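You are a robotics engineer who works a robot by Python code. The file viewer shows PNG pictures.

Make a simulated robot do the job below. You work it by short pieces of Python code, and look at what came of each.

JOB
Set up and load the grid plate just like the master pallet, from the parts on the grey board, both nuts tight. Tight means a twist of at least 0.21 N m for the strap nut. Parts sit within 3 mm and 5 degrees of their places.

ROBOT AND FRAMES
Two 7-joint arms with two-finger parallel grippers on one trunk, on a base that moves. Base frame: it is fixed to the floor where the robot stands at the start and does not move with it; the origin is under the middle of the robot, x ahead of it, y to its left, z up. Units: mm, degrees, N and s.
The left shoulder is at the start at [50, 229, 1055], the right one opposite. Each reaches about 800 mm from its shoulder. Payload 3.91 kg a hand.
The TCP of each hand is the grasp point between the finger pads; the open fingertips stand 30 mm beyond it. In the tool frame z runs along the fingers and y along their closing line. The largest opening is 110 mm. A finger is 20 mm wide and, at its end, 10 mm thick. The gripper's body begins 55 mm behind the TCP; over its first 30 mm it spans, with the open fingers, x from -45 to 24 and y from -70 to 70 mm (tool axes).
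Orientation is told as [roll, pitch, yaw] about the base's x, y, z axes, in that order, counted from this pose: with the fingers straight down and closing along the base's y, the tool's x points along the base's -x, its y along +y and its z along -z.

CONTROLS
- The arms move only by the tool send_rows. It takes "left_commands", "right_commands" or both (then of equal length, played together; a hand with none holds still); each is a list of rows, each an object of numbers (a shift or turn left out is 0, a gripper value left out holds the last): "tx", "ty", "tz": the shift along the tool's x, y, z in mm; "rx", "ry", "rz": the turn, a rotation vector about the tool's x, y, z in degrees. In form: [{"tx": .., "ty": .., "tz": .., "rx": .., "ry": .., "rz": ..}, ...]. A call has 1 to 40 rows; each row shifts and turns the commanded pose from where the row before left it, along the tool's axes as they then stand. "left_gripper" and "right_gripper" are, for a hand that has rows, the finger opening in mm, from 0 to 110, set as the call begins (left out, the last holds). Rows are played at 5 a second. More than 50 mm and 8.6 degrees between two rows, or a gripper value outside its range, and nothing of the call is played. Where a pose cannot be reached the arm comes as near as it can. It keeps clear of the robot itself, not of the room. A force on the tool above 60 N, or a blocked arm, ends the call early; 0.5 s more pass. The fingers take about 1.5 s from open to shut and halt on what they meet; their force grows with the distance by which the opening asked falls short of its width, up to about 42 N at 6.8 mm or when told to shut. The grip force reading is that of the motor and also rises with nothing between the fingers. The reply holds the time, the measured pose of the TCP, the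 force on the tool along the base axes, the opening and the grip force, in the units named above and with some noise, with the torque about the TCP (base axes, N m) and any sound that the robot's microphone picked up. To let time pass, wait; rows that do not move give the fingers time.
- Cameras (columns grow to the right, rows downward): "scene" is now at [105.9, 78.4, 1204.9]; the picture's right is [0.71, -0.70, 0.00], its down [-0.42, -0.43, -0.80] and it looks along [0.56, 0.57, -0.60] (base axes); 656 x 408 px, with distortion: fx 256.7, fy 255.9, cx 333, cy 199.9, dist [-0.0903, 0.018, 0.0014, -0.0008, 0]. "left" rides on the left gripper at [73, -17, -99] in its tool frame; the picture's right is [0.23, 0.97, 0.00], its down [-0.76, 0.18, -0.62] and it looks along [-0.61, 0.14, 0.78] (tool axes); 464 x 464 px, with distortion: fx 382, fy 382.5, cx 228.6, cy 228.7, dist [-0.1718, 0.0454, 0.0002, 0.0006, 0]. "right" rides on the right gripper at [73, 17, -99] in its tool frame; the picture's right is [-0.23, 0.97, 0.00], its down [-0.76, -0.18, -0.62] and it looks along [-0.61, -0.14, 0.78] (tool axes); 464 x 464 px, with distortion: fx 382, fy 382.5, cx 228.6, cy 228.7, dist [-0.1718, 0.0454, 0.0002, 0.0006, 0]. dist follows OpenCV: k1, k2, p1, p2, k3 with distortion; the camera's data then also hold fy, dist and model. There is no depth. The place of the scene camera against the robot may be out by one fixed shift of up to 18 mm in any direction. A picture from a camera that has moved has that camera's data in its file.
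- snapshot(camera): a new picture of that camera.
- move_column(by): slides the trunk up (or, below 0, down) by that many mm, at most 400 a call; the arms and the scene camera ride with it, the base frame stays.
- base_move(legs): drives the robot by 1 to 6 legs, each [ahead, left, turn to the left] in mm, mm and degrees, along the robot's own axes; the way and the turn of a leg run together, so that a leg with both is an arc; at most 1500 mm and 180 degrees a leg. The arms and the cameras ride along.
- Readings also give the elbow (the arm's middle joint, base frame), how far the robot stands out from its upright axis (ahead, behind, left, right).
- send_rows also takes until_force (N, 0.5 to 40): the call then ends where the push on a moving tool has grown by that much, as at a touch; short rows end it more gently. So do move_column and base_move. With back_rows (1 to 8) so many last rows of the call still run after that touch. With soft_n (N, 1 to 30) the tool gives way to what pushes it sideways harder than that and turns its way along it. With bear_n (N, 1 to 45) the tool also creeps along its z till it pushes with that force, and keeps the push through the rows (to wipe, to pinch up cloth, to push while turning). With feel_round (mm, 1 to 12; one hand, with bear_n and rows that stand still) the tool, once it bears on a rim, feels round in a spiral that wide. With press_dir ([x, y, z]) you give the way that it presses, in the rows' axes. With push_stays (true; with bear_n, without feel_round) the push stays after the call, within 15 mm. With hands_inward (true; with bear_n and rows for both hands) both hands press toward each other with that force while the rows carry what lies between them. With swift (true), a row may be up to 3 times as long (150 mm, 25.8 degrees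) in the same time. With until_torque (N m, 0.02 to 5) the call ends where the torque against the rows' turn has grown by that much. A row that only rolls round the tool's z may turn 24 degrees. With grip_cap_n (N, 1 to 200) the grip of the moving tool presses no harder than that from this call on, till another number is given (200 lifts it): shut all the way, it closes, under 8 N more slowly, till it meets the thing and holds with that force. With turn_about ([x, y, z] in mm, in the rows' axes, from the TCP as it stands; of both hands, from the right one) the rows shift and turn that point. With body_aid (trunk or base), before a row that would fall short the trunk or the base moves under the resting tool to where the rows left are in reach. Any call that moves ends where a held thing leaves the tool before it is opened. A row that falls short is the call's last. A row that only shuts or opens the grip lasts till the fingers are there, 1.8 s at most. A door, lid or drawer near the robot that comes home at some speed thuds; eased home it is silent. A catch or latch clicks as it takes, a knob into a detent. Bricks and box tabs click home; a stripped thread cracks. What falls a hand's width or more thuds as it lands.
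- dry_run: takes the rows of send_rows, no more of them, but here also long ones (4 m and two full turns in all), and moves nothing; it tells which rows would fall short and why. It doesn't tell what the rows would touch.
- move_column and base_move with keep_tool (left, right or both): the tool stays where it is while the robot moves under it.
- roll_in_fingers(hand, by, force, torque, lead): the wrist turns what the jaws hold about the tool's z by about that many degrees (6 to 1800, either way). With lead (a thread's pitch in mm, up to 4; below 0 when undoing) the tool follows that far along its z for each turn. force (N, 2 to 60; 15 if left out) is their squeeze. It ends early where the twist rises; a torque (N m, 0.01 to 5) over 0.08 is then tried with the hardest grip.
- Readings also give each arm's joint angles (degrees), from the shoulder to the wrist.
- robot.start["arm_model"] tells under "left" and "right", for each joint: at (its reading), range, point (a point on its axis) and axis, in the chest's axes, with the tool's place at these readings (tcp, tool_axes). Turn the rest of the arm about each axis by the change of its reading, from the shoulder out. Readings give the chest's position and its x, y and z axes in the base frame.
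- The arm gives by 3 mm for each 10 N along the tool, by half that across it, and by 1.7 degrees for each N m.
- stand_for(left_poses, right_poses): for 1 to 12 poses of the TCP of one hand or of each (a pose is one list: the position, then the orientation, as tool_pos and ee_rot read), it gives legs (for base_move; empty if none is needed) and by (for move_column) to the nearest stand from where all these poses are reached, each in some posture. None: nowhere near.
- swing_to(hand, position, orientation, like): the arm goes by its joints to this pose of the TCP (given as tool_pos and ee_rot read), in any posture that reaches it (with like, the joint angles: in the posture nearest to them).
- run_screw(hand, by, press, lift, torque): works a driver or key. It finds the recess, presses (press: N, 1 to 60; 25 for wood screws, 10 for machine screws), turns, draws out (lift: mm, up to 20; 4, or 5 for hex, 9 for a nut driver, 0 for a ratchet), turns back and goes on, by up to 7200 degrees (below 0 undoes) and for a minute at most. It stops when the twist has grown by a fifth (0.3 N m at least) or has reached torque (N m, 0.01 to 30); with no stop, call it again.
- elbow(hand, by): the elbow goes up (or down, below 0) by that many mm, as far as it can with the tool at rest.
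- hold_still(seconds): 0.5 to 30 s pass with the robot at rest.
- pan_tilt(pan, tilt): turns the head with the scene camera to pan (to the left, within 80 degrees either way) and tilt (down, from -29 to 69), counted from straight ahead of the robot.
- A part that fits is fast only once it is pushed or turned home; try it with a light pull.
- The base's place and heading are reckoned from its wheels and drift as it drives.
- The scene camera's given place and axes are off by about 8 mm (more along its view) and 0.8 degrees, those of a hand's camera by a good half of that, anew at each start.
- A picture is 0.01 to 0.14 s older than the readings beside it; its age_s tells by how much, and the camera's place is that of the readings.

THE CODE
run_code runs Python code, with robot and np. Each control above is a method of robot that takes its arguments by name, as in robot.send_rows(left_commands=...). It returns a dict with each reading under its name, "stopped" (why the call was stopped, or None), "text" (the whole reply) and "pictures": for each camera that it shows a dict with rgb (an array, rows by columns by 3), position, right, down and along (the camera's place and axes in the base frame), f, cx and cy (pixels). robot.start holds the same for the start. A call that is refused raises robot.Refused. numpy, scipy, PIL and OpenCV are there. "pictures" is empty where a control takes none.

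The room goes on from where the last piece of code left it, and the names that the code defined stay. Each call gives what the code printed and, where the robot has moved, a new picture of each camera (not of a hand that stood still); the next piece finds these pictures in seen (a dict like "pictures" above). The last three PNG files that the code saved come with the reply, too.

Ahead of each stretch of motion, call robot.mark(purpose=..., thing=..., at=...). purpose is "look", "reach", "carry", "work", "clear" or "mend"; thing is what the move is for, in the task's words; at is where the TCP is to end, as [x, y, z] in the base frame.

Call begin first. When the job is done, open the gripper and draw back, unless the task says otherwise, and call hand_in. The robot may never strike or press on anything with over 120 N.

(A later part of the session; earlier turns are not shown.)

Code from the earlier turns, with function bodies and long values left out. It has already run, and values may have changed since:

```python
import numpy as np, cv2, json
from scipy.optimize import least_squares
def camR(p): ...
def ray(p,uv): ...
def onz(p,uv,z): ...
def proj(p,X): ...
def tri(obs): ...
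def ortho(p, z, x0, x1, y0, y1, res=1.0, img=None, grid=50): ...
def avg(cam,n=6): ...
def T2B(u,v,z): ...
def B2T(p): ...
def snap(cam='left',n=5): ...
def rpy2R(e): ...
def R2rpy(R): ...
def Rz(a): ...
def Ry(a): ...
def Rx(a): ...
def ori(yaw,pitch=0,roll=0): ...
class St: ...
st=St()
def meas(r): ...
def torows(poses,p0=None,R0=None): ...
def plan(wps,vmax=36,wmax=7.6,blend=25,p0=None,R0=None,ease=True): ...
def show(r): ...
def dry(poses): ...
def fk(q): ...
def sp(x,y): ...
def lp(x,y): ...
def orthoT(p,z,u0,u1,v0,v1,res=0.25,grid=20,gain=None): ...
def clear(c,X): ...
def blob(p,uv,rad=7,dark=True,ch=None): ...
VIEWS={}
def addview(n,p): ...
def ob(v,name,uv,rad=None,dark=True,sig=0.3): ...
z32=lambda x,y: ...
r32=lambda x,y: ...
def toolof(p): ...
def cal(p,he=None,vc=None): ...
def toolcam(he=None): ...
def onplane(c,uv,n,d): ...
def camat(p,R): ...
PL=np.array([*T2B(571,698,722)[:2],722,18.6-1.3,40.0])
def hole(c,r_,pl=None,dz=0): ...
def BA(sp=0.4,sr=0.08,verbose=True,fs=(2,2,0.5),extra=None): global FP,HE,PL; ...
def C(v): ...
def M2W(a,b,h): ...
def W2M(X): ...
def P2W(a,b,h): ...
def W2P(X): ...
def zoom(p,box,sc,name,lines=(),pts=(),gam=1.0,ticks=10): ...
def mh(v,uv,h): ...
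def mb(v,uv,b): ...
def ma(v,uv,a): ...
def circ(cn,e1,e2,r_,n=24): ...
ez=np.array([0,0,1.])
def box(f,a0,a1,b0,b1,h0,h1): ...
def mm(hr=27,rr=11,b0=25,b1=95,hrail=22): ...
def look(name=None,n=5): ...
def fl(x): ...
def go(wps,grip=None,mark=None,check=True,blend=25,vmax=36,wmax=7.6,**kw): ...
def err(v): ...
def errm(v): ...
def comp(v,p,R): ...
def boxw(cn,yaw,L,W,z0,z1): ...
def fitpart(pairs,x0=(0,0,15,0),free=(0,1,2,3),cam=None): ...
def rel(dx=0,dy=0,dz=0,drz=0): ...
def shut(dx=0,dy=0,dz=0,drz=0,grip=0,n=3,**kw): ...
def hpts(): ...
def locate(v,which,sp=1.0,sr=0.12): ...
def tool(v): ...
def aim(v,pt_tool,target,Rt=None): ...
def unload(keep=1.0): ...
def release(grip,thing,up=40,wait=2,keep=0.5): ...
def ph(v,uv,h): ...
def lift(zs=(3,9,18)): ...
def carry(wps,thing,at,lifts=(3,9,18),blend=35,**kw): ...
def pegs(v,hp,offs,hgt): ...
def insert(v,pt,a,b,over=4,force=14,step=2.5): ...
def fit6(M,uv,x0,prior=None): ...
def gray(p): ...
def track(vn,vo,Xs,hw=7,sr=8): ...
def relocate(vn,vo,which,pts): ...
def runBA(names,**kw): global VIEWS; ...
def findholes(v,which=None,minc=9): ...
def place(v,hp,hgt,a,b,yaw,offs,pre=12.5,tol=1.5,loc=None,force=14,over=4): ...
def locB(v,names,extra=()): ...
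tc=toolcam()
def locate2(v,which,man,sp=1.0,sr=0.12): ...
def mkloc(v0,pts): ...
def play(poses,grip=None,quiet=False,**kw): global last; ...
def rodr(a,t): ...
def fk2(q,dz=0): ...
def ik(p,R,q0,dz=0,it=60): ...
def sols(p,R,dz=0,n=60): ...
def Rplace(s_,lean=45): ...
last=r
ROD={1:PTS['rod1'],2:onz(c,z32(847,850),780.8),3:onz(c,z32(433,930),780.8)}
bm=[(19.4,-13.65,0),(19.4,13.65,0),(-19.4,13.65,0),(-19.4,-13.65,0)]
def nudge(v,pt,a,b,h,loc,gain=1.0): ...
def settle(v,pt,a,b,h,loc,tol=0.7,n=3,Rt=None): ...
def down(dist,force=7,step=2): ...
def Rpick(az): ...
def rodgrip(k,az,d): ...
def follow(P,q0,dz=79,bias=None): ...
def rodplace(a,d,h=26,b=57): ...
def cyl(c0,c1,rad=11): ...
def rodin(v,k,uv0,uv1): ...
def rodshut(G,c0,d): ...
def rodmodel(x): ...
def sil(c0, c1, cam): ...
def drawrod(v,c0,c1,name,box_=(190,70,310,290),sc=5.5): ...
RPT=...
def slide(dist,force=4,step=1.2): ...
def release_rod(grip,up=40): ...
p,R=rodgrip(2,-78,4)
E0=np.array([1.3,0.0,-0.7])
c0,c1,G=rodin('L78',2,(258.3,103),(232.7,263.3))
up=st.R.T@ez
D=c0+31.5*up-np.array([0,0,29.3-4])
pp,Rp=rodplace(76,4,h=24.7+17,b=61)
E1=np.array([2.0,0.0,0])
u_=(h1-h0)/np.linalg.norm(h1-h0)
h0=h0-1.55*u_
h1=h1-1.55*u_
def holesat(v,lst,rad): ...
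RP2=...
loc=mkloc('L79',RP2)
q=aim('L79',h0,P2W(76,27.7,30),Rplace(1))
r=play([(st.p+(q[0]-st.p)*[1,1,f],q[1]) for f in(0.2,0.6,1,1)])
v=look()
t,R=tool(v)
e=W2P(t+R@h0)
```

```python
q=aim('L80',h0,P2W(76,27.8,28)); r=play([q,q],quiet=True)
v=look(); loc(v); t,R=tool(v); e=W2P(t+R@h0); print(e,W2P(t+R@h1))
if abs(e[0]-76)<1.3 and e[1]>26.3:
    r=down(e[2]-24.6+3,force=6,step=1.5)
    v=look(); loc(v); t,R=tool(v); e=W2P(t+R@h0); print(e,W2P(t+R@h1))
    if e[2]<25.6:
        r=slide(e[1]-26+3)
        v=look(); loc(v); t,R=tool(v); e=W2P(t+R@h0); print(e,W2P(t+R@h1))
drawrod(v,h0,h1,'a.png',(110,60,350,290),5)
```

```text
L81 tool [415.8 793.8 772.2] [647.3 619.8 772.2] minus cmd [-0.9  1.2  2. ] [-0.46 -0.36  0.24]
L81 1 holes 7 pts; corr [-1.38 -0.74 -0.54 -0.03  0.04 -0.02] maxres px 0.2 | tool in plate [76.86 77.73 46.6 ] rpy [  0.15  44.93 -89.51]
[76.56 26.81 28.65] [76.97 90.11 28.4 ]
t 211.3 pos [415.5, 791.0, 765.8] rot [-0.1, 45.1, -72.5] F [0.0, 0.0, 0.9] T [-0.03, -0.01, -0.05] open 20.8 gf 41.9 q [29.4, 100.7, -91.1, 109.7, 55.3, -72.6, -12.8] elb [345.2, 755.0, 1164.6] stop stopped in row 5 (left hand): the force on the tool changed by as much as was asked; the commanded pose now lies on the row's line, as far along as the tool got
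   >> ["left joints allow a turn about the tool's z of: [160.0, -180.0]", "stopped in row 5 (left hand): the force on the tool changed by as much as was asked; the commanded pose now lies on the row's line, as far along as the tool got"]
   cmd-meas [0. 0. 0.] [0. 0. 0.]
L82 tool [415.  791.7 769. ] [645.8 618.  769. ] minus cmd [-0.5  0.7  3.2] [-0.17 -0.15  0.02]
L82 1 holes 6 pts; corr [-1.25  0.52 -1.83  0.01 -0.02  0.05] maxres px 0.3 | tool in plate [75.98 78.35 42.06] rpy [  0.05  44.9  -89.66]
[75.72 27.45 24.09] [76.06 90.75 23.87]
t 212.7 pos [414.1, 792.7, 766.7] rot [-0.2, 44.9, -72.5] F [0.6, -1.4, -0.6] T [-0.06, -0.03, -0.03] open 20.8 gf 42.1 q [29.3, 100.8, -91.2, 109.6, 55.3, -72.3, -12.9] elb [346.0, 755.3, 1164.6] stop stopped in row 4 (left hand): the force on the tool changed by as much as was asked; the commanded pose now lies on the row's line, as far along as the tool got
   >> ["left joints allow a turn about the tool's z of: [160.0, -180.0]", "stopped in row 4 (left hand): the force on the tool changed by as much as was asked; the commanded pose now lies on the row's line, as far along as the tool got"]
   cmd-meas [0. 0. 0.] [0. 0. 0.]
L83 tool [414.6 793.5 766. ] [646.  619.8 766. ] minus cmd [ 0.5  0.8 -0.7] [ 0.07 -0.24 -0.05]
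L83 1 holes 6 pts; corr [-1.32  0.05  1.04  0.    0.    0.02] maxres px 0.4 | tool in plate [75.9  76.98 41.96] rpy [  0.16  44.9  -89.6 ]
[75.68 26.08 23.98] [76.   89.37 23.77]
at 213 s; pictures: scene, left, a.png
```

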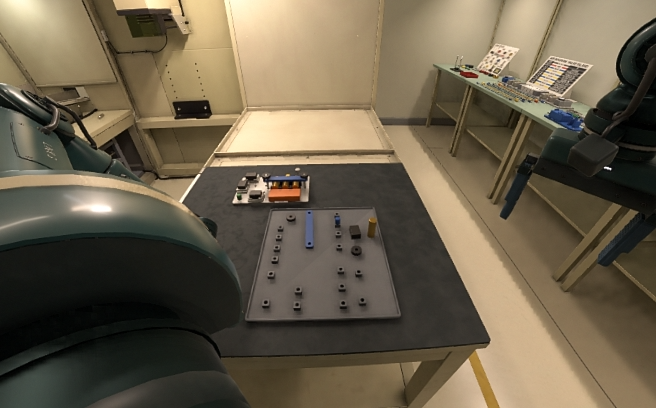

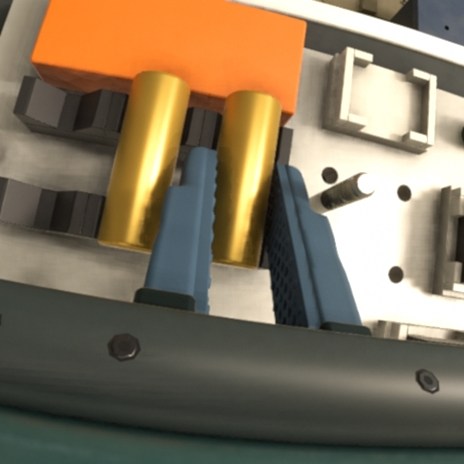

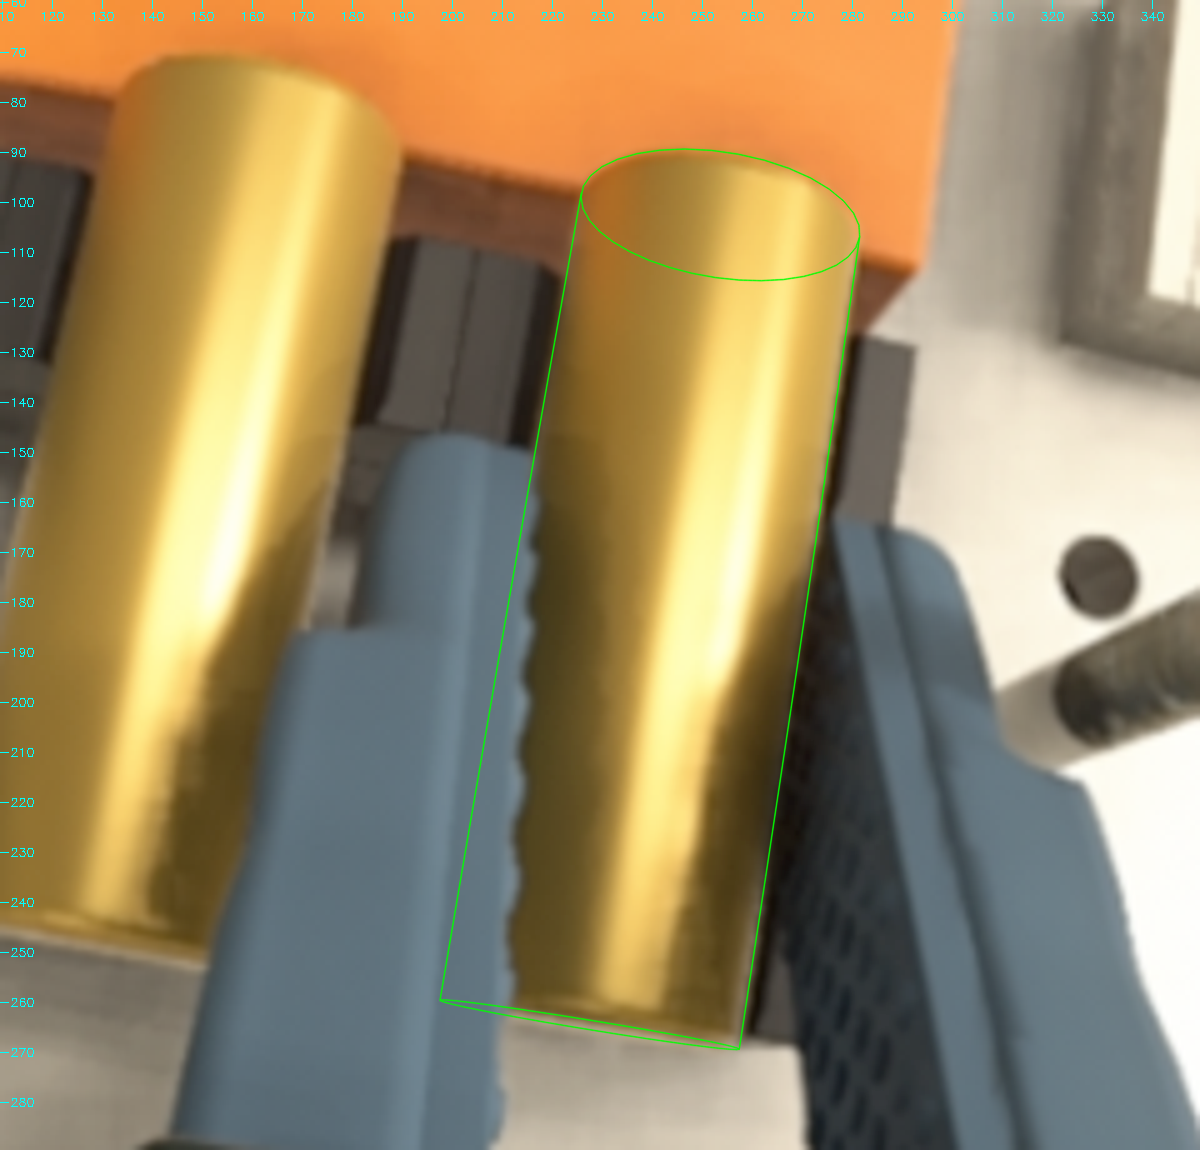

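```python
r=release_rod(26)
v=look(); loc(v)
zoom(C(v),(100,40,420,300),3.5,'b.png',lines=cyl(P2W(40,26.5,24.6),P2W(40,89.5,24.6))+cyl(P2W(76,26.5,24.6),P2W(76,89.5,24.6)))
p,R=rodgrip(3,-88,4); E0=np.array([1.3,0.0,-2.0])
r=go([(st.p+[0,0,45],st.R),(p+E0+[0,0,80],R),(p+E0+[0,0,25],R),(p+E0,R)],grip=42,blend=25,mark=('reach','brass rod',p))
v=look()
zoom(C(v),(140,60,350,330),4.5,'a.png',gam=0.8,lines=cyl(np.r_[ROD[3][:2],717.5],ROD[3]))
```

```text
t 214.8 pos [422.2, 776.5, 805.6] rot [-0.2, 44.9, -72.5] F [-0.6, 0.6, -0.4] T [-0.01, -0.04, 0.0] open 25.7 gf 0.1 q [31.1, 105.7, -86.5, 115.8, 58.1, -78.0, -15.2] elb [330.4, 757.8, 1187.7] stop None
   >> ["left joints allow a turn about the tool's z of: [160.0, -190.0]"]
   cmd-meas [-2.9  0.1  1.1] [0. 0. 0.]
L84 tool [421.2 776.4 807.3] [646.9 601.5 807.3] minus cmd [ 2.  -0.2  0.6] [-0.01 -0.3  -0.16]
L84 2 holes 10 pts; corr [-1.13  0.67 -0.25 -0.07  0.02  0.09] maxres px 1.1 | tool in plate [77.55 94.75 81.95] rpy [  0.15  44.74 -89.64]
t 219.0 pos [740.7, 368.1, 762.0] rot [0.2, -44.7, -69.3] F [-0.7, 0.8, 0.5] T [0.01, 0.02, -0.02] open 41.8 gf 0.0 q [42.3, 56.7, -59.0, 65.4, 112.7, -39.0, -60.9] elb [447.9, 634.3, 1002.7] stop None
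   >> ["left joints allow a turn about the tool's z of: [110.0, -250.0]"]
   cmd-meas [-2.3  0.1  2.4] [-0.33  0.03 -0.24]
L85 tool [739.8 368.8 761.8] [818.8 113.5 761.8] minus cmd [ 1.4  0.5 -2.6] [ 0.19 -0.01  0.21]
at 219 s; pictures: scene, left, b.png, a.png
```

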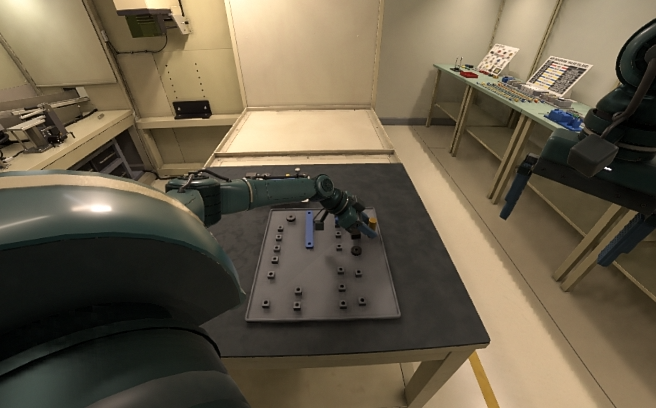

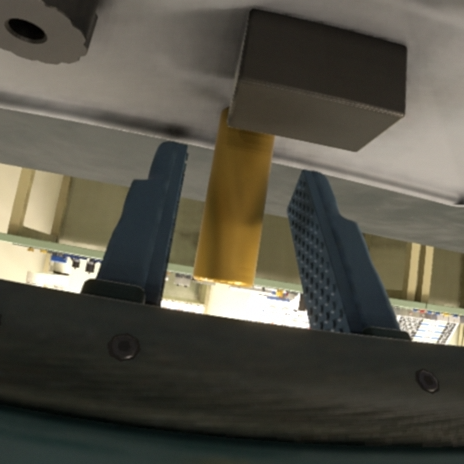

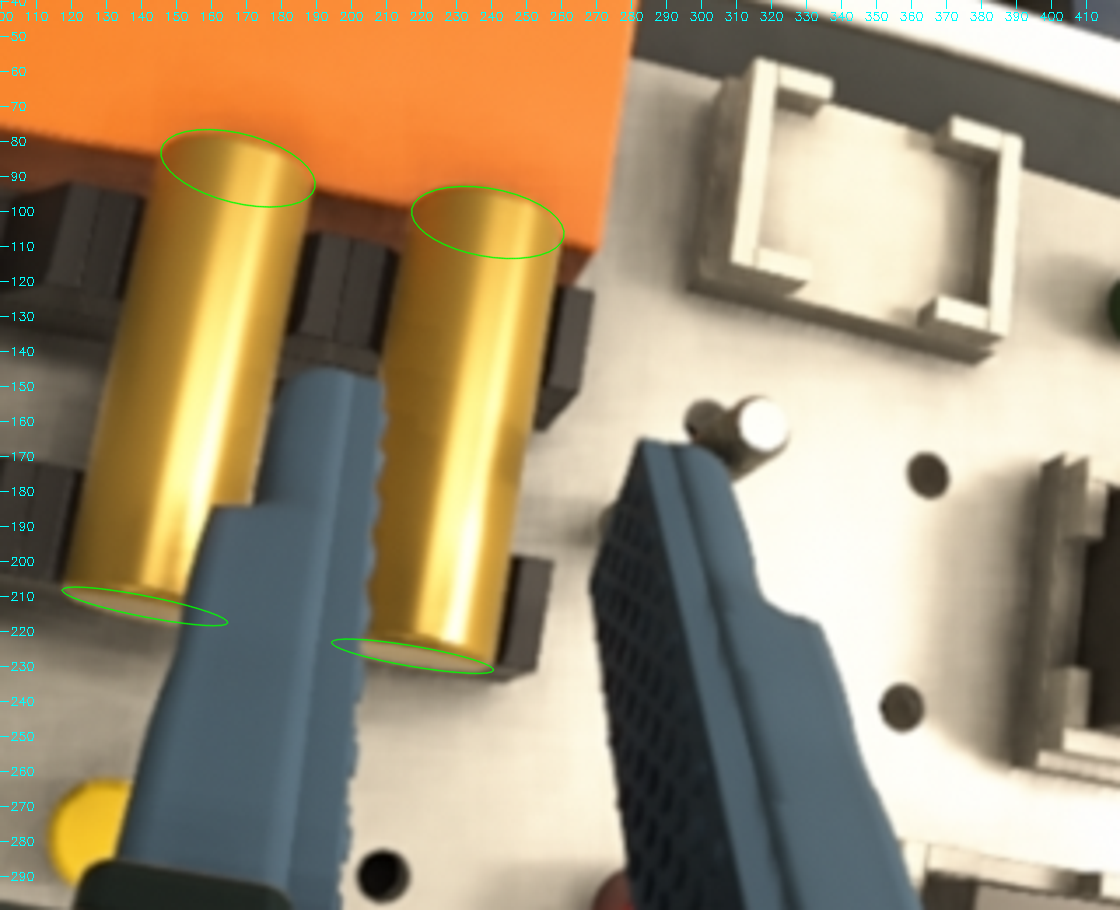

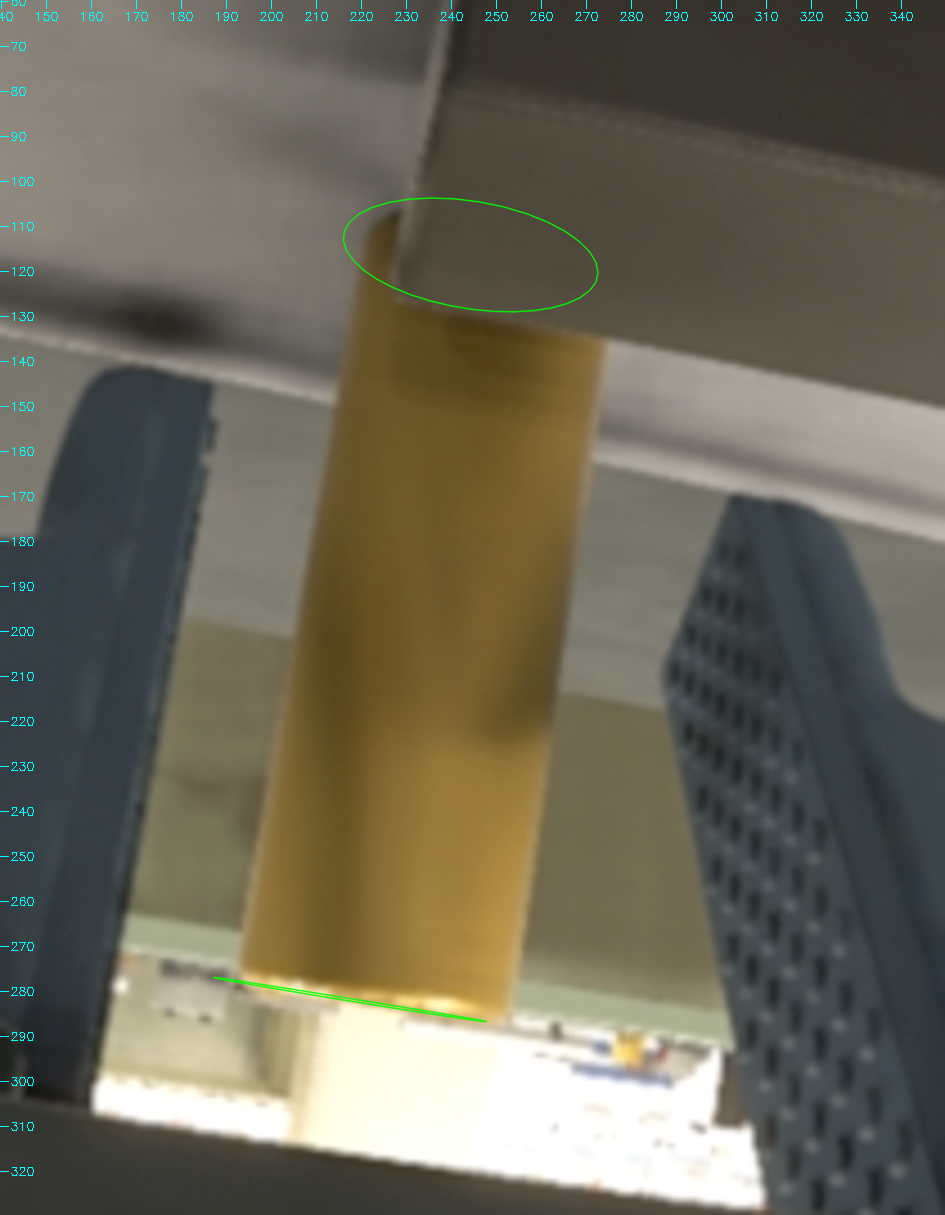

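```python
c0,c1,G=rodin('L85',3,(249,116),(223,281.3))
up=st.R.T@ez; D=c0+31.5*up-np.array([0,0,29.3-4]); print(D)
q=rel(*D); r=play([q,q],quiet=True); r=play([q]*3,grip=0)
assert 19<r['left_opening']<24
h0=c0-D; h1=c1-D; h0[1]=h1[1]=0
pp,Rp=rodplace(4,4,h=24.7+18,b=61.5); E1=np.array([0.0,0.0,0])
r=carry([(st.p+[0,0,90],st.R),(pp+E1+[0,0,55],Rp),(pp+E1,Rp)],'brass rod',rodplace(4,4)[0],lifts=(4,14),blend=25)
v=look(); locate2(v,'auto',[(W2P(X),uv,0.5) for X,uv,_ in track(v,'L77',[P2W(*q) for q in RPT])])
drawrod(v,h0,h1,'a.png'); t,R=tool(v); print(W2P(t+R@h0),W2P(t+R@h1))
zoom(C(v),(0,0,464,300),3,'b.png',pts=[P2W(*q) for q in RPT]+[P2W(-28,60,60),P2W(-28,60,0)])
```

```text
shift [ 1.44  1.22 -0.47] [-0.04  0.23 -0.45 -0.1 ] c0 [19.67 -1.08 43.59] c1 [-24.95  -0.99  -1.31] G [ 0.   -1.04 23.79] from bottom 27.906319681372974
[-2.6  -1.08 -3.99]
t 220.7 pos [738.3, 368.3, 766.4] rot [0.1, -44.6, -69.4] F [-0.2, 0.6, 0.3] T [-0.02, 0.01, -0.01] open 20.9 gf 41.9 q [42.4, 57.7, -59.2, 66.9, 112.2, -38.8, -59.7] elb [445.8, 637.5, 1004.2] stop None
   >> ["left joints allow a turn about the tool's z of: [110.0, -250.0]"]
   cmd-meas [-1.2  0.5  2.6] [-0.4  -0.07 -0.07]
t 225.8 pos [345.8, 771.1, 784.8] rot [0.1, 45.3, -72.6] F [0.0, 0.2, -1.8] T [-0.04, 0.01, 0.03] open 20.9 gf 42.3 q [26.4, 105.2, -96.8, 123.6, 47.6, -72.4, -0.1] elb [330.6, 757.8, 1189.3] stop None
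   >> ["left joints allow a turn about the tool's z of: [180.0, -180.0]"]
   cmd-meas [-0.5 -1.3  0.9] [-0.31 -0.02 -0.  ]
L86 tool [345.  771.8 785.3] [573.2 621.4 785.3] minus cmd [-0.3  2.  -0.4] [ 0.15 -0.1  -0.08]
L86 2 holes 5 pts; corr [-0.99 -0.02 -0.06 -0.01 -0.04  0.13] maxres px 0.8 | tool in plate [ 3.34 77.16 60.13] rpy [  0.26  45.09 -89.77]
[ 3.35 27.74 42.32] [ 3.41 91.04 42.41]
at 226 s; pictures: scene, left, a.png, b.png
```

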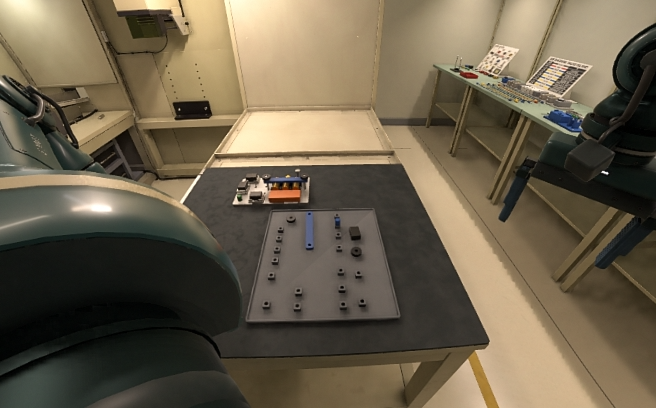

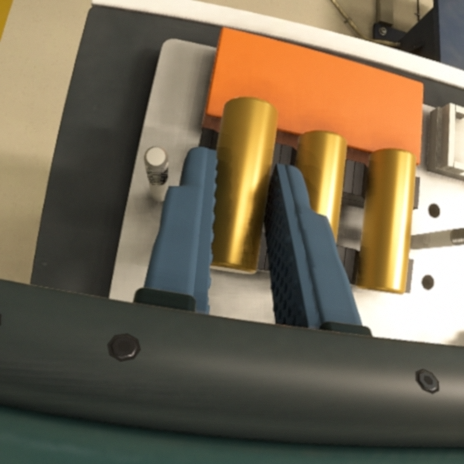

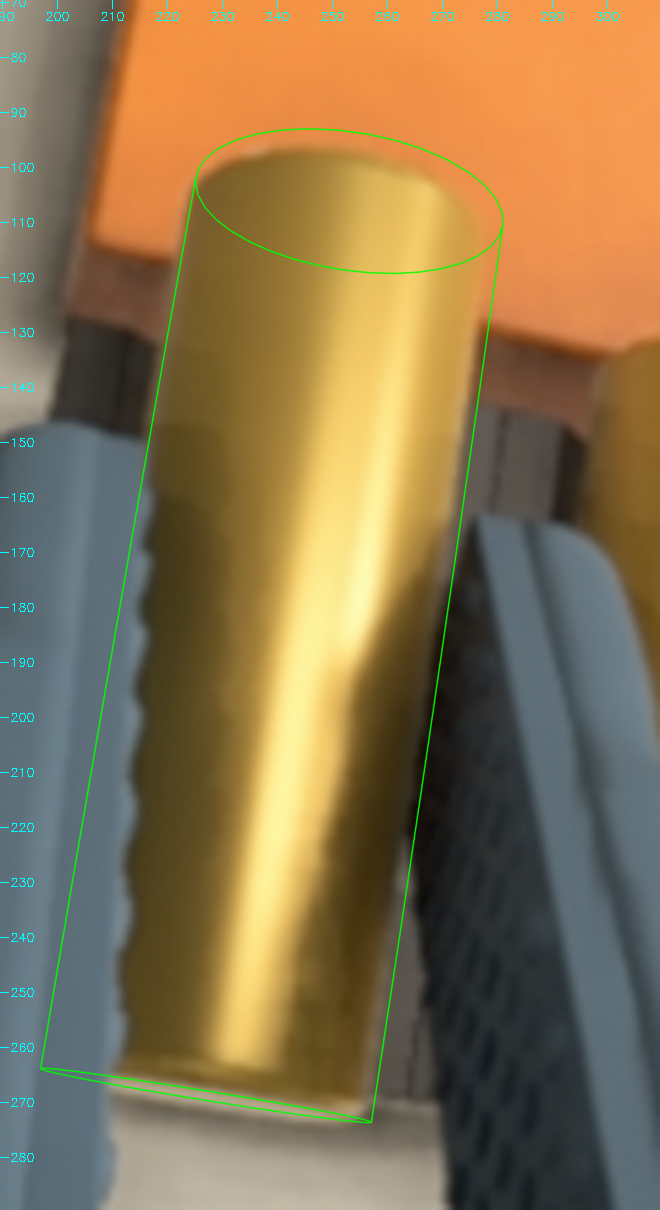

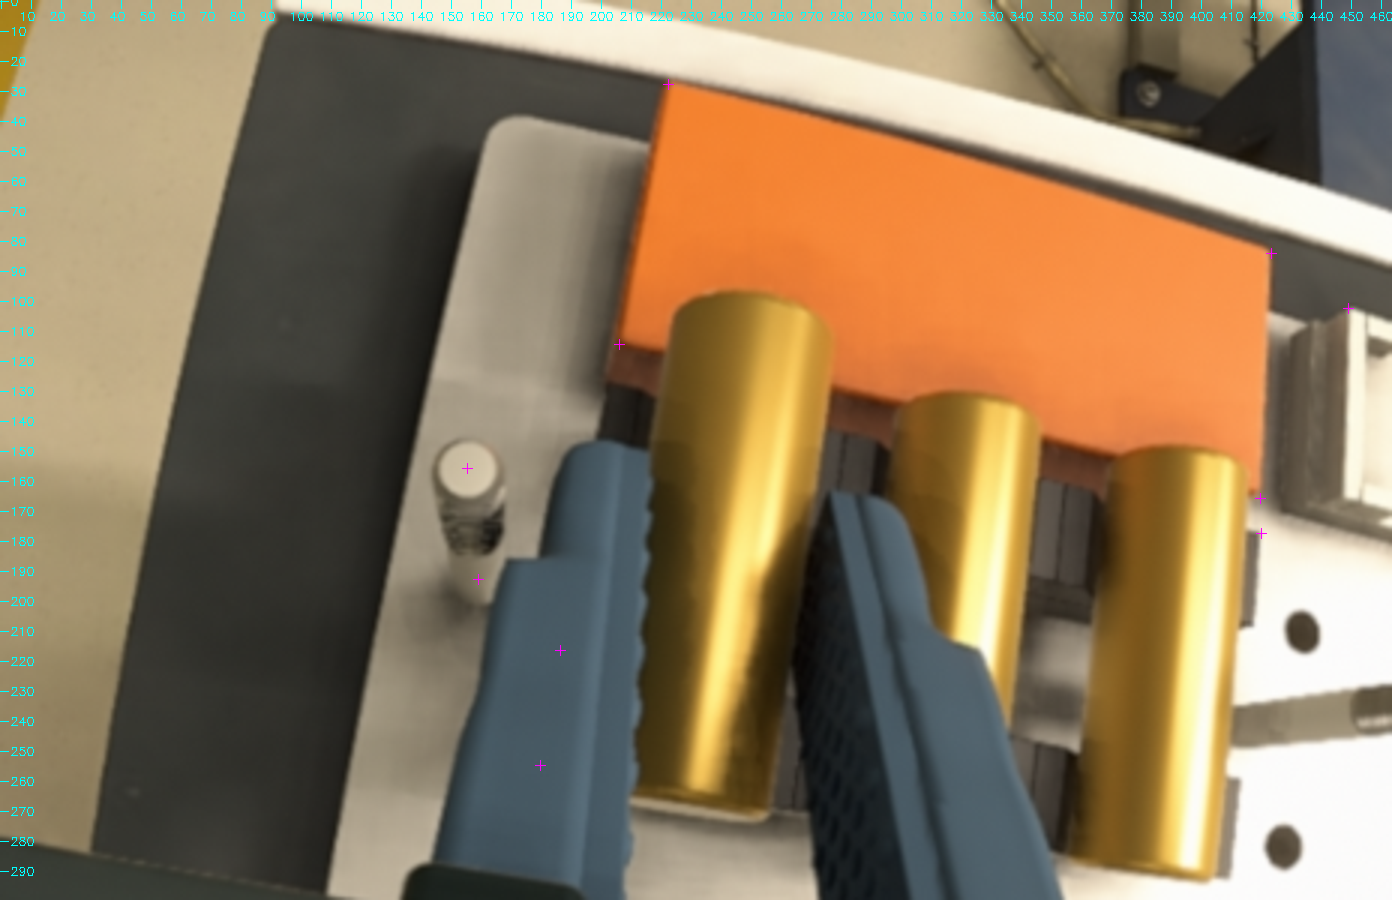

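```python
def line_d(p,a,b):
    d=(b-a)/np.linalg.norm(b-a); return d[0]*(p[1]-a[1])-d[1]*(p[0]-a[0])
def f(x):
    c0,c1=rodmodel(x); c0=c0+[0,x[3],0]; c1=c1+[0,x[3],0]; S_=proj(tc,np.array(sil(c0,c1,tc))); e0=proj(tc,np.array(cyl(c0,c1)[0])); e1=proj(tc,np.array(cyl(c0,c1)[1]))
    L,Rr=((S_[0],S_[2]),(S_[1],S_[3])) if S_[0][0]<S_[1][0] else ((S_[1],S_[3]),(S_[0],S_[2]))
    return [e0[:,1].min()-96.3,proj(tc,c1)[1]-269.2,line_d(np.array([276.3,122]),*Rr),line_d(np.array([256.3,265]),*Rr),line_d(np.array([221.5,117]),*L),x[3]/0.25,(x[2]-45)/1.5]
o=least_squares(f,[22,47,45,0]); print(o.x,o.fun)
h0,h1=rodmodel(o.x); drawrod('L86',h0,h1,'a.png'); t,R=tool('L86'); print(W2P(t+R@h0),W2P(t+R@h1), h0+(h1-h0)*h0[0]/(h0[0]-h1[0]))
```

```text
[20.   49.76 45.42 -0.12] [ 0.33 -0.3   0.82 -0.14  0.07 -0.47  0.28]
[ 3.36 27.8  39.16] [ 3.42 91.1  39.53] [ 0.    0.   29.46]
at 226 s; pictures: a.png
```

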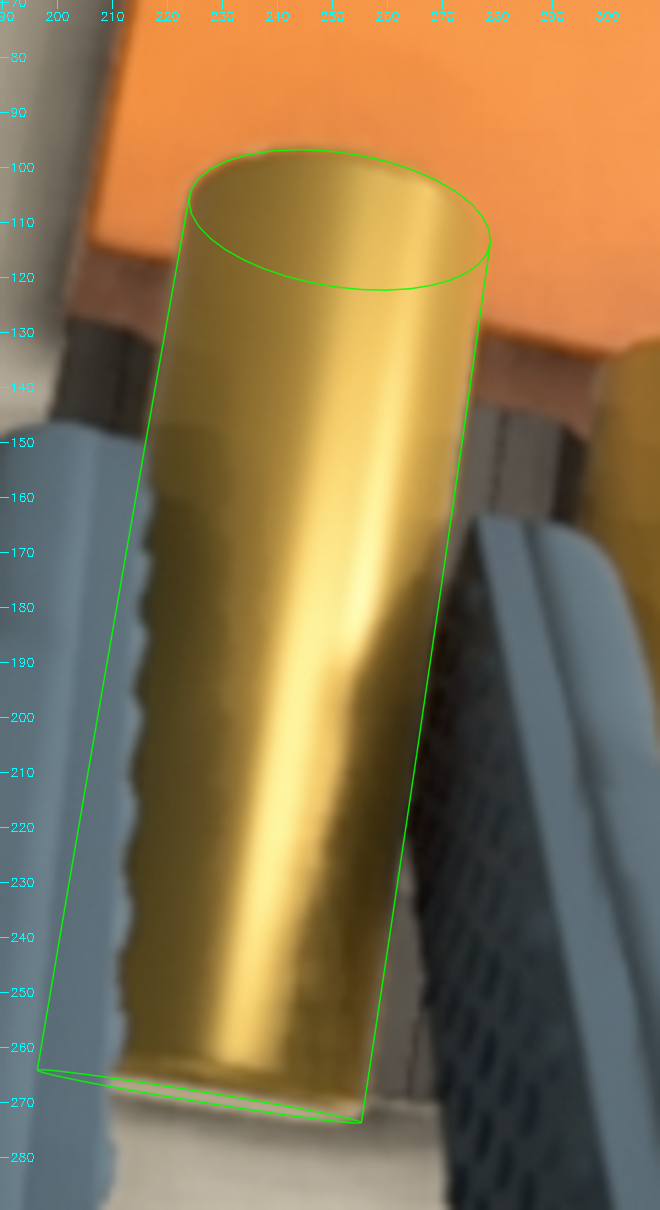

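```python
RP3=[(-13.5,25.8,21.3),(-13.7,-19.3,21.3),(93.6,-19.5,21.3),(-28,60,60),(120,40,0),(120,80,0),tuple(ph('L86',(164,41),0))]
loc=mkloc('L86',RP3)
q=aim('L86',h0,P2W(4,28.0,29))
r=play([(st.p+(q[0]-st.p)*[1,1,f],st.R) for f in(0.25,0.65,1,1)],quiet=True)
v=look(); loc(v); t,R=tool(v); e=W2P(t+R@h0); print(e,W2P(t+R@h1))
if abs(e[0]-4)>1.3 or e[1]<26.4:
    q=aim(v,h0,P2W(4,27.8,27.5)); r=play([q,q],quiet=True)
    v=look(); loc(v); t,R=tool(v); e=W2P(t+R@h0); print(e,W2P(t+R@h1))
if abs(e[0]-4)<1.3 and e[1]>26.3:
    r=down(e[2]-24.3+3.5,force=5,step=1.5)
    v=look(); loc(v); t,R=tool(v); e=W2P(t+R@h0); print(e,W2P(t+R@h1))
    if e[2]<25.8:
        r=slide(e[1]-26+3)
        v=look(); loc(v); t,R=tool(v); e=W2P(t+R@h0); print(e,W2P(t+R@h1))
drawrod(v,h0,h1,'a.png',(130,60,400,290),4.5)
```

```text
L87 tool [345.9 770.  775.9] [573.4 619.5 775.9] minus cmd [-0.1  0.2  0.4] [ 0.16 -0.18  0.01]
L87 2 holes 7 pts; corr [-0.11  0.81 -0.35  0.05  0.12  0.03] maxres px 2.2 | tool in plate [ 4.69 78.56 50.46] rpy [  0.17  45.18 -89.84]
[ 4.69 29.17 29.57] [ 4.74 92.47 29.84]
t 228.5 pos [347.0, 769.5, 769.6] rot [0.0, 45.5, -72.5] F [0.4, -0.1, 0.3] T [0.04, 0.04, 0.03] open 20.9 gf 42.3 q [25.9, 101.9, -97.1, 121.0, 47.4, -72.6, 1.2] elb [340.7, 756.4, 1172.8] stop stopped in row 6 (left hand): the force on the tool changed by as much as was asked; the commanded pose now lies on the row's line, as far along as the tool got
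   >> ["left joints allow a turn about the tool's z of: [170.0, -170.0]", "stopped in row 6 (left hand): the force on the tool changed by as much as was asked; the commanded pose now lies on the row's line, as far along as the tool got"]
   cmd-meas [0. 0. 0.] [0. 0. 0.]
L88 tool [346.7 769.3 770.8] [574.  618.5 770.8] minus cmd [-0.3 -0.2  1.2] [ 0.13 -0.21  0.02]
L88 2 holes 5 pts; corr [-1.3   1.14 -1.16 -0.05  0.12  0.03] maxres px 0.3 | tool in plate [ 4.28 78.82 44.51] rpy [  0.16  45.55 -89.66]
[ 4.13 29.3  23.95] [ 4.38 92.6  23.8 ]
t 230.3 pos [346.9, 773.2, 769.7] rot [0.1, 45.1, -72.5] F [0.8, -1.3, 0.3] T [-0.02, 0.01, 0.02] open 20.9 gf 42.2 q [25.7, 102.5, -97.3, 120.9, 47.2, -71.4, 0.9] elb [338.7, 758.5, 1176.7] stop stopped in row 6 (left hand): the force on the tool changed by as much as was asked; the commanded pose now lies on the row's line, as far along as the tool got
   >> ["left joints allow a turn about the tool's z of: [170.0, -170.0]", "stopped in row 6 (left hand): the force on the tool changed by as much as was asked; the commanded pose now lies on the row's line, as far along as the tool got"]
   cmd-meas [0. 0. 0.] [0. 0. 0.]
L89 tool [345.2 772.7 771.3] [573.6 622.3 771.3] minus cmd [-1.7 -0.5  1.6] [-0.   -0.1   0.04]
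L89 2 holes 7 pts; corr [-0.29  0.98 -0.65  0.04  0.11  0.05] maxres px 2.5 | tool in plate [ 4.77 75.54 45.53] rpy [  0.1   45.14 -89.74]
[ 4.63 26.17 24.6 ] [ 4.84 89.46 24.92]
at 230 s; pictures: scene, left, a.png
```

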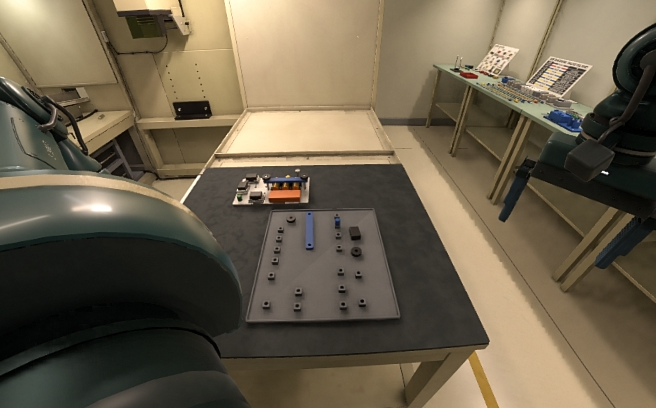

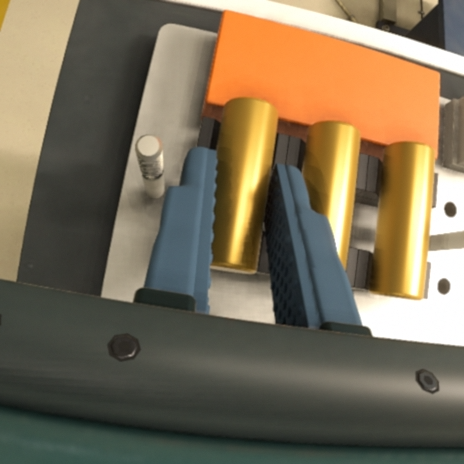

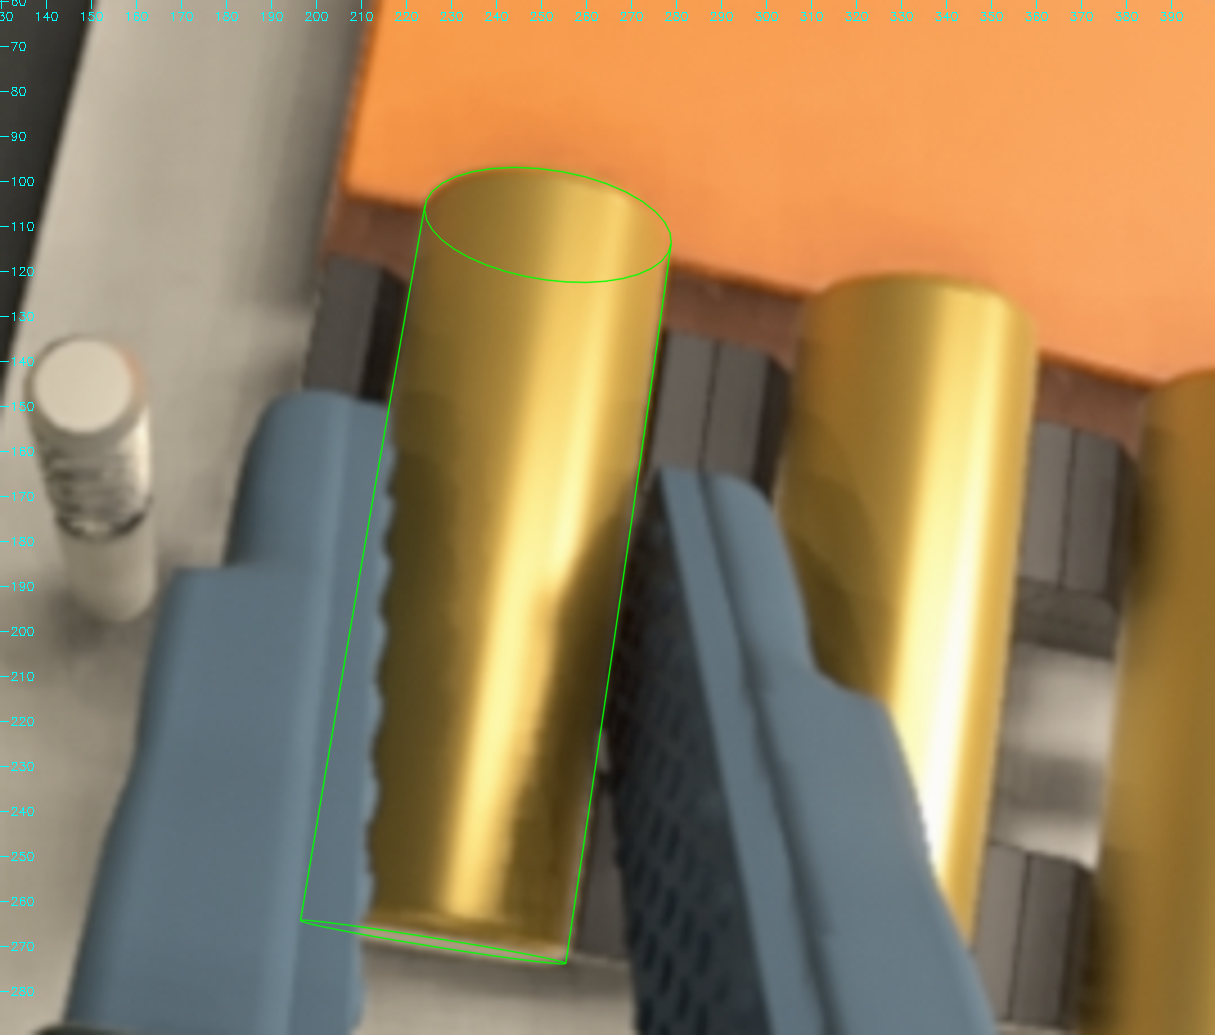

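```python
r=release_rod(26)
v=look(); loc(v)
zoom(C(v),(130,60,450,320),3.5,'b.png',lines=sum([cyl(P2W(a,26.5,24.6),P2W(a,89.5,24.6)) for a in(4,40,76)],[]))
E0=np.array([0.5,0.5,0])
g=T2B(824.5,144.3,737+18); yb=18.6+5.3
r=go([(st.p+[0,0,45],st.R),(g+E0+[0,0,80],ori(yb)),(g+E0+[0,0,22],ori(yb)),(g+E0,ori(yb))],grip=40,blend=25,mark=('reach','black block',g))
v=look()
zoom(C(v),(170,110,330,270),7,'a.png',gam=0.7)
```

```text
t 232.2 pos [351.5, 754.4, 810.2] rot [0.1, 45.1, -72.6] F [0.0, 0.0, 0.5] T [-0.01, 0.02, 0.01] open 25.9 gf 0.0 q [27.2, 108.3, -92.6, 128.0, 50.7, -76.5, -1.9] elb [324.7, 758.3, 1205.2] stop None
   >> ["left joints allow a turn about the tool's z of: [180.0, -180.0]"]
   cmd-meas [ 0.5  2.6 -0.5] [-0.   0.   0.1]
L90 tool [353.2 754.7 810.7] [575.5 602.6 810.7] minus cmd [ 1.3 -2.3  1. ] [ 0.01 -0.11  0.07]
L90 2 holes 7 pts; corr [-2.06  1.12 -0.2  -0.04  0.01 -0.01] maxres px 0.3 | tool in plate [ 5.4  94.52 85.39] rpy [  0.22  45.04 -89.69]
t 236.5 pos [732.7, 397.5, 752.6] rot [0.3, -0.3, 23.7] F [0.1, 0.4, -0.1] T [0.0, -0.04, 0.0] open 39.9 gf 0.1 q [55.2, 42.8, -61.0, 53.9, 67.3, -78.7, 59.4] elb [486.0, 550.7, 1007.5] stop None
   >> ["left joints allow a turn about the tool's z of: [230.0, -110.0]"]
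   cmd-meas [3.2 2.7 2.4] [-0.4   0.15  0.2 ]
L91 tool [732.6 398.8 752.5] [821.5 144.3 752.5] minus cmd [-3.3 -1.4 -2.5] [ 0.49 -0.09 -0.12]
at 237 s; pictures: scene, left, b.png, a.png
```

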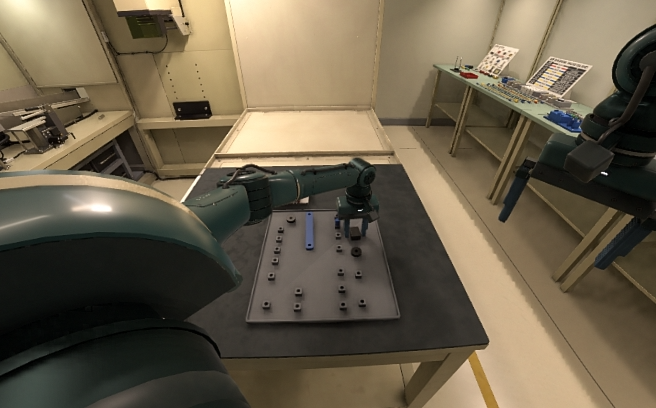

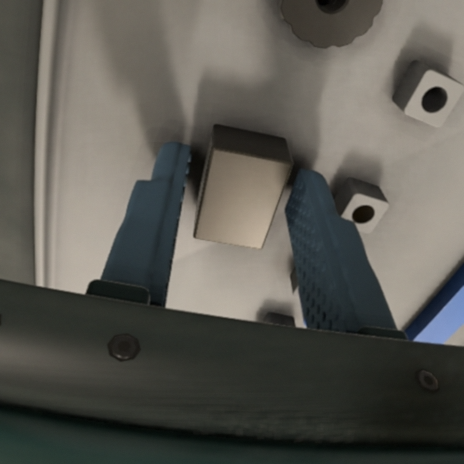

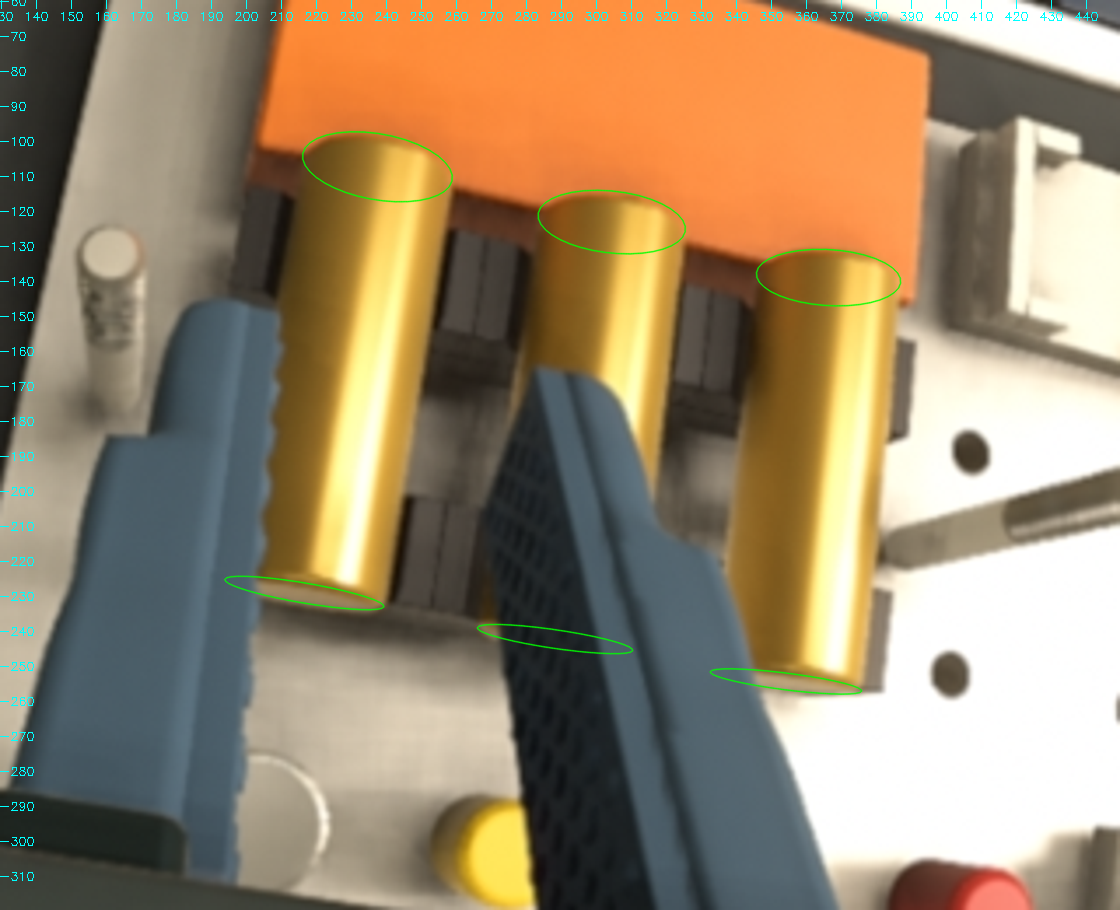

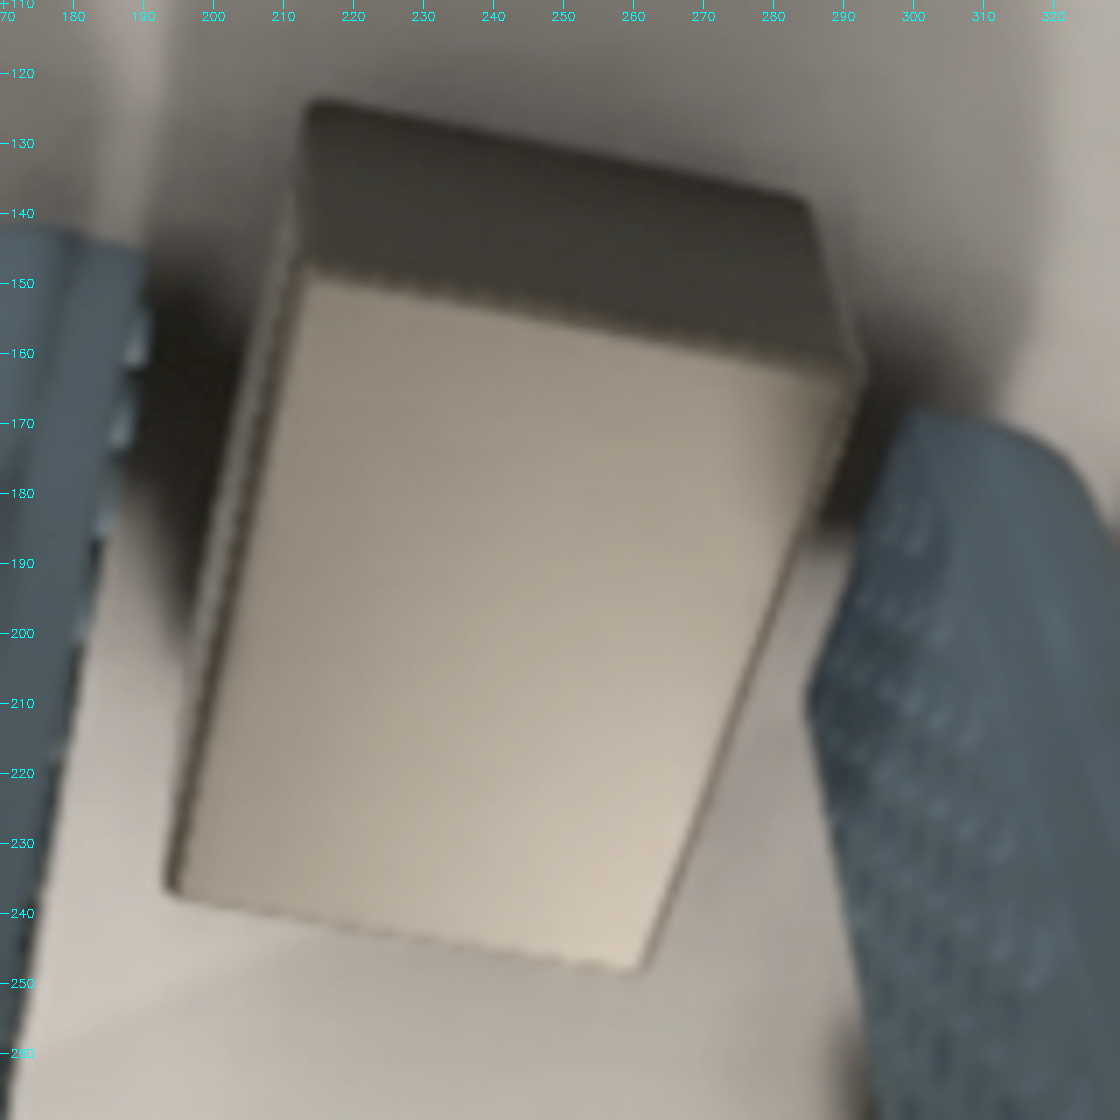

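```python
x=fitpart(list(zip(bm,[(211.3,146.5),(292.5,162.5),(261.5,248.7),(193,237.7)])),x0=(0,0,18,0))
r=shut(dx=x[0],dy=x[1],dz=x[2]-17.7,drz=x[3],n=4)
assert 24<r['left_opening']<29
E1=np.array([2.0,1.0,0])
tgt=P2W(140,0,17.7+20.3+20)+E1
r=carry([(np.r_[st.p[:2],835],st.R),(np.r_[tgt[:2],835],ori(PL[3])),(tgt,ori(PL[3]))],'black block',P2W(140,0,45),lifts=(5,16),blend=22)
v=look(); locate(v,None)
zoom(C(v),(170,90,330,270),6.5,'a.png',gam=0.8,lines=box(P2W,119.55,160.45,-14.7,14.7,0,14.5)[1:2])
```

```text
part [-1.73 -0.3  15.51 -0.79] res [ 0.1  0.  -0.2  0.1  0.4  0.2 -0.2 -0.3]
t 237.4 pos [734.2, 399.3, 754.2] rot [0.3, -0.1, 24.5] F [0.9, -1.0, 0.2] T [-0.02, -0.02, -0.03] open 27.3 gf 42.3 q [55.4, 42.9, -60.9, 53.8, 67.3, -78.9, 60.1] elb [484.0, 554.8, 1012.4] stop None
   >> ["left joints allow a turn about the tool's z of: [230.0, -110.0]"]
   cmd-meas [3.4 1.4 3. ] [-0.31 -0.03  0.19]
t 242.2 pos [451.2, 887.4, 781.2] rot [0.3, 0.0, 17.3] F [0.7, 0.5, -2.0] T [-0.01, 0.0, -0.02] open 27.3 gf 41.9 q [53.6, 112.1, -114.6, 77.0, 128.3, -40.0, -10.7] elb [277.0, 774.4, 1192.5] stop None
   >> ["left joints allow a turn about the tool's z of: [170.0, -200.0]"]
   cmd-meas [ 2.3 -0.3  1.9] [-0.29 -0.09  0.03]
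L92 tool [449.1 887.9 782.4] [708.9 698.3 782.4] minus cmd [-4.4  0.8 -0.7] [ 0.52 -0.1  -0.03]
L92 1 holes; corr [ 0.03 -0.23  0.02 -0.   -0.    0.  ] maxres px 0.0 | tool in plate [138.22  -2.2   57.27] rpy [ 0.46 -0.25 -0.03]
at 242 s; pictures: scene, left, a.png
```

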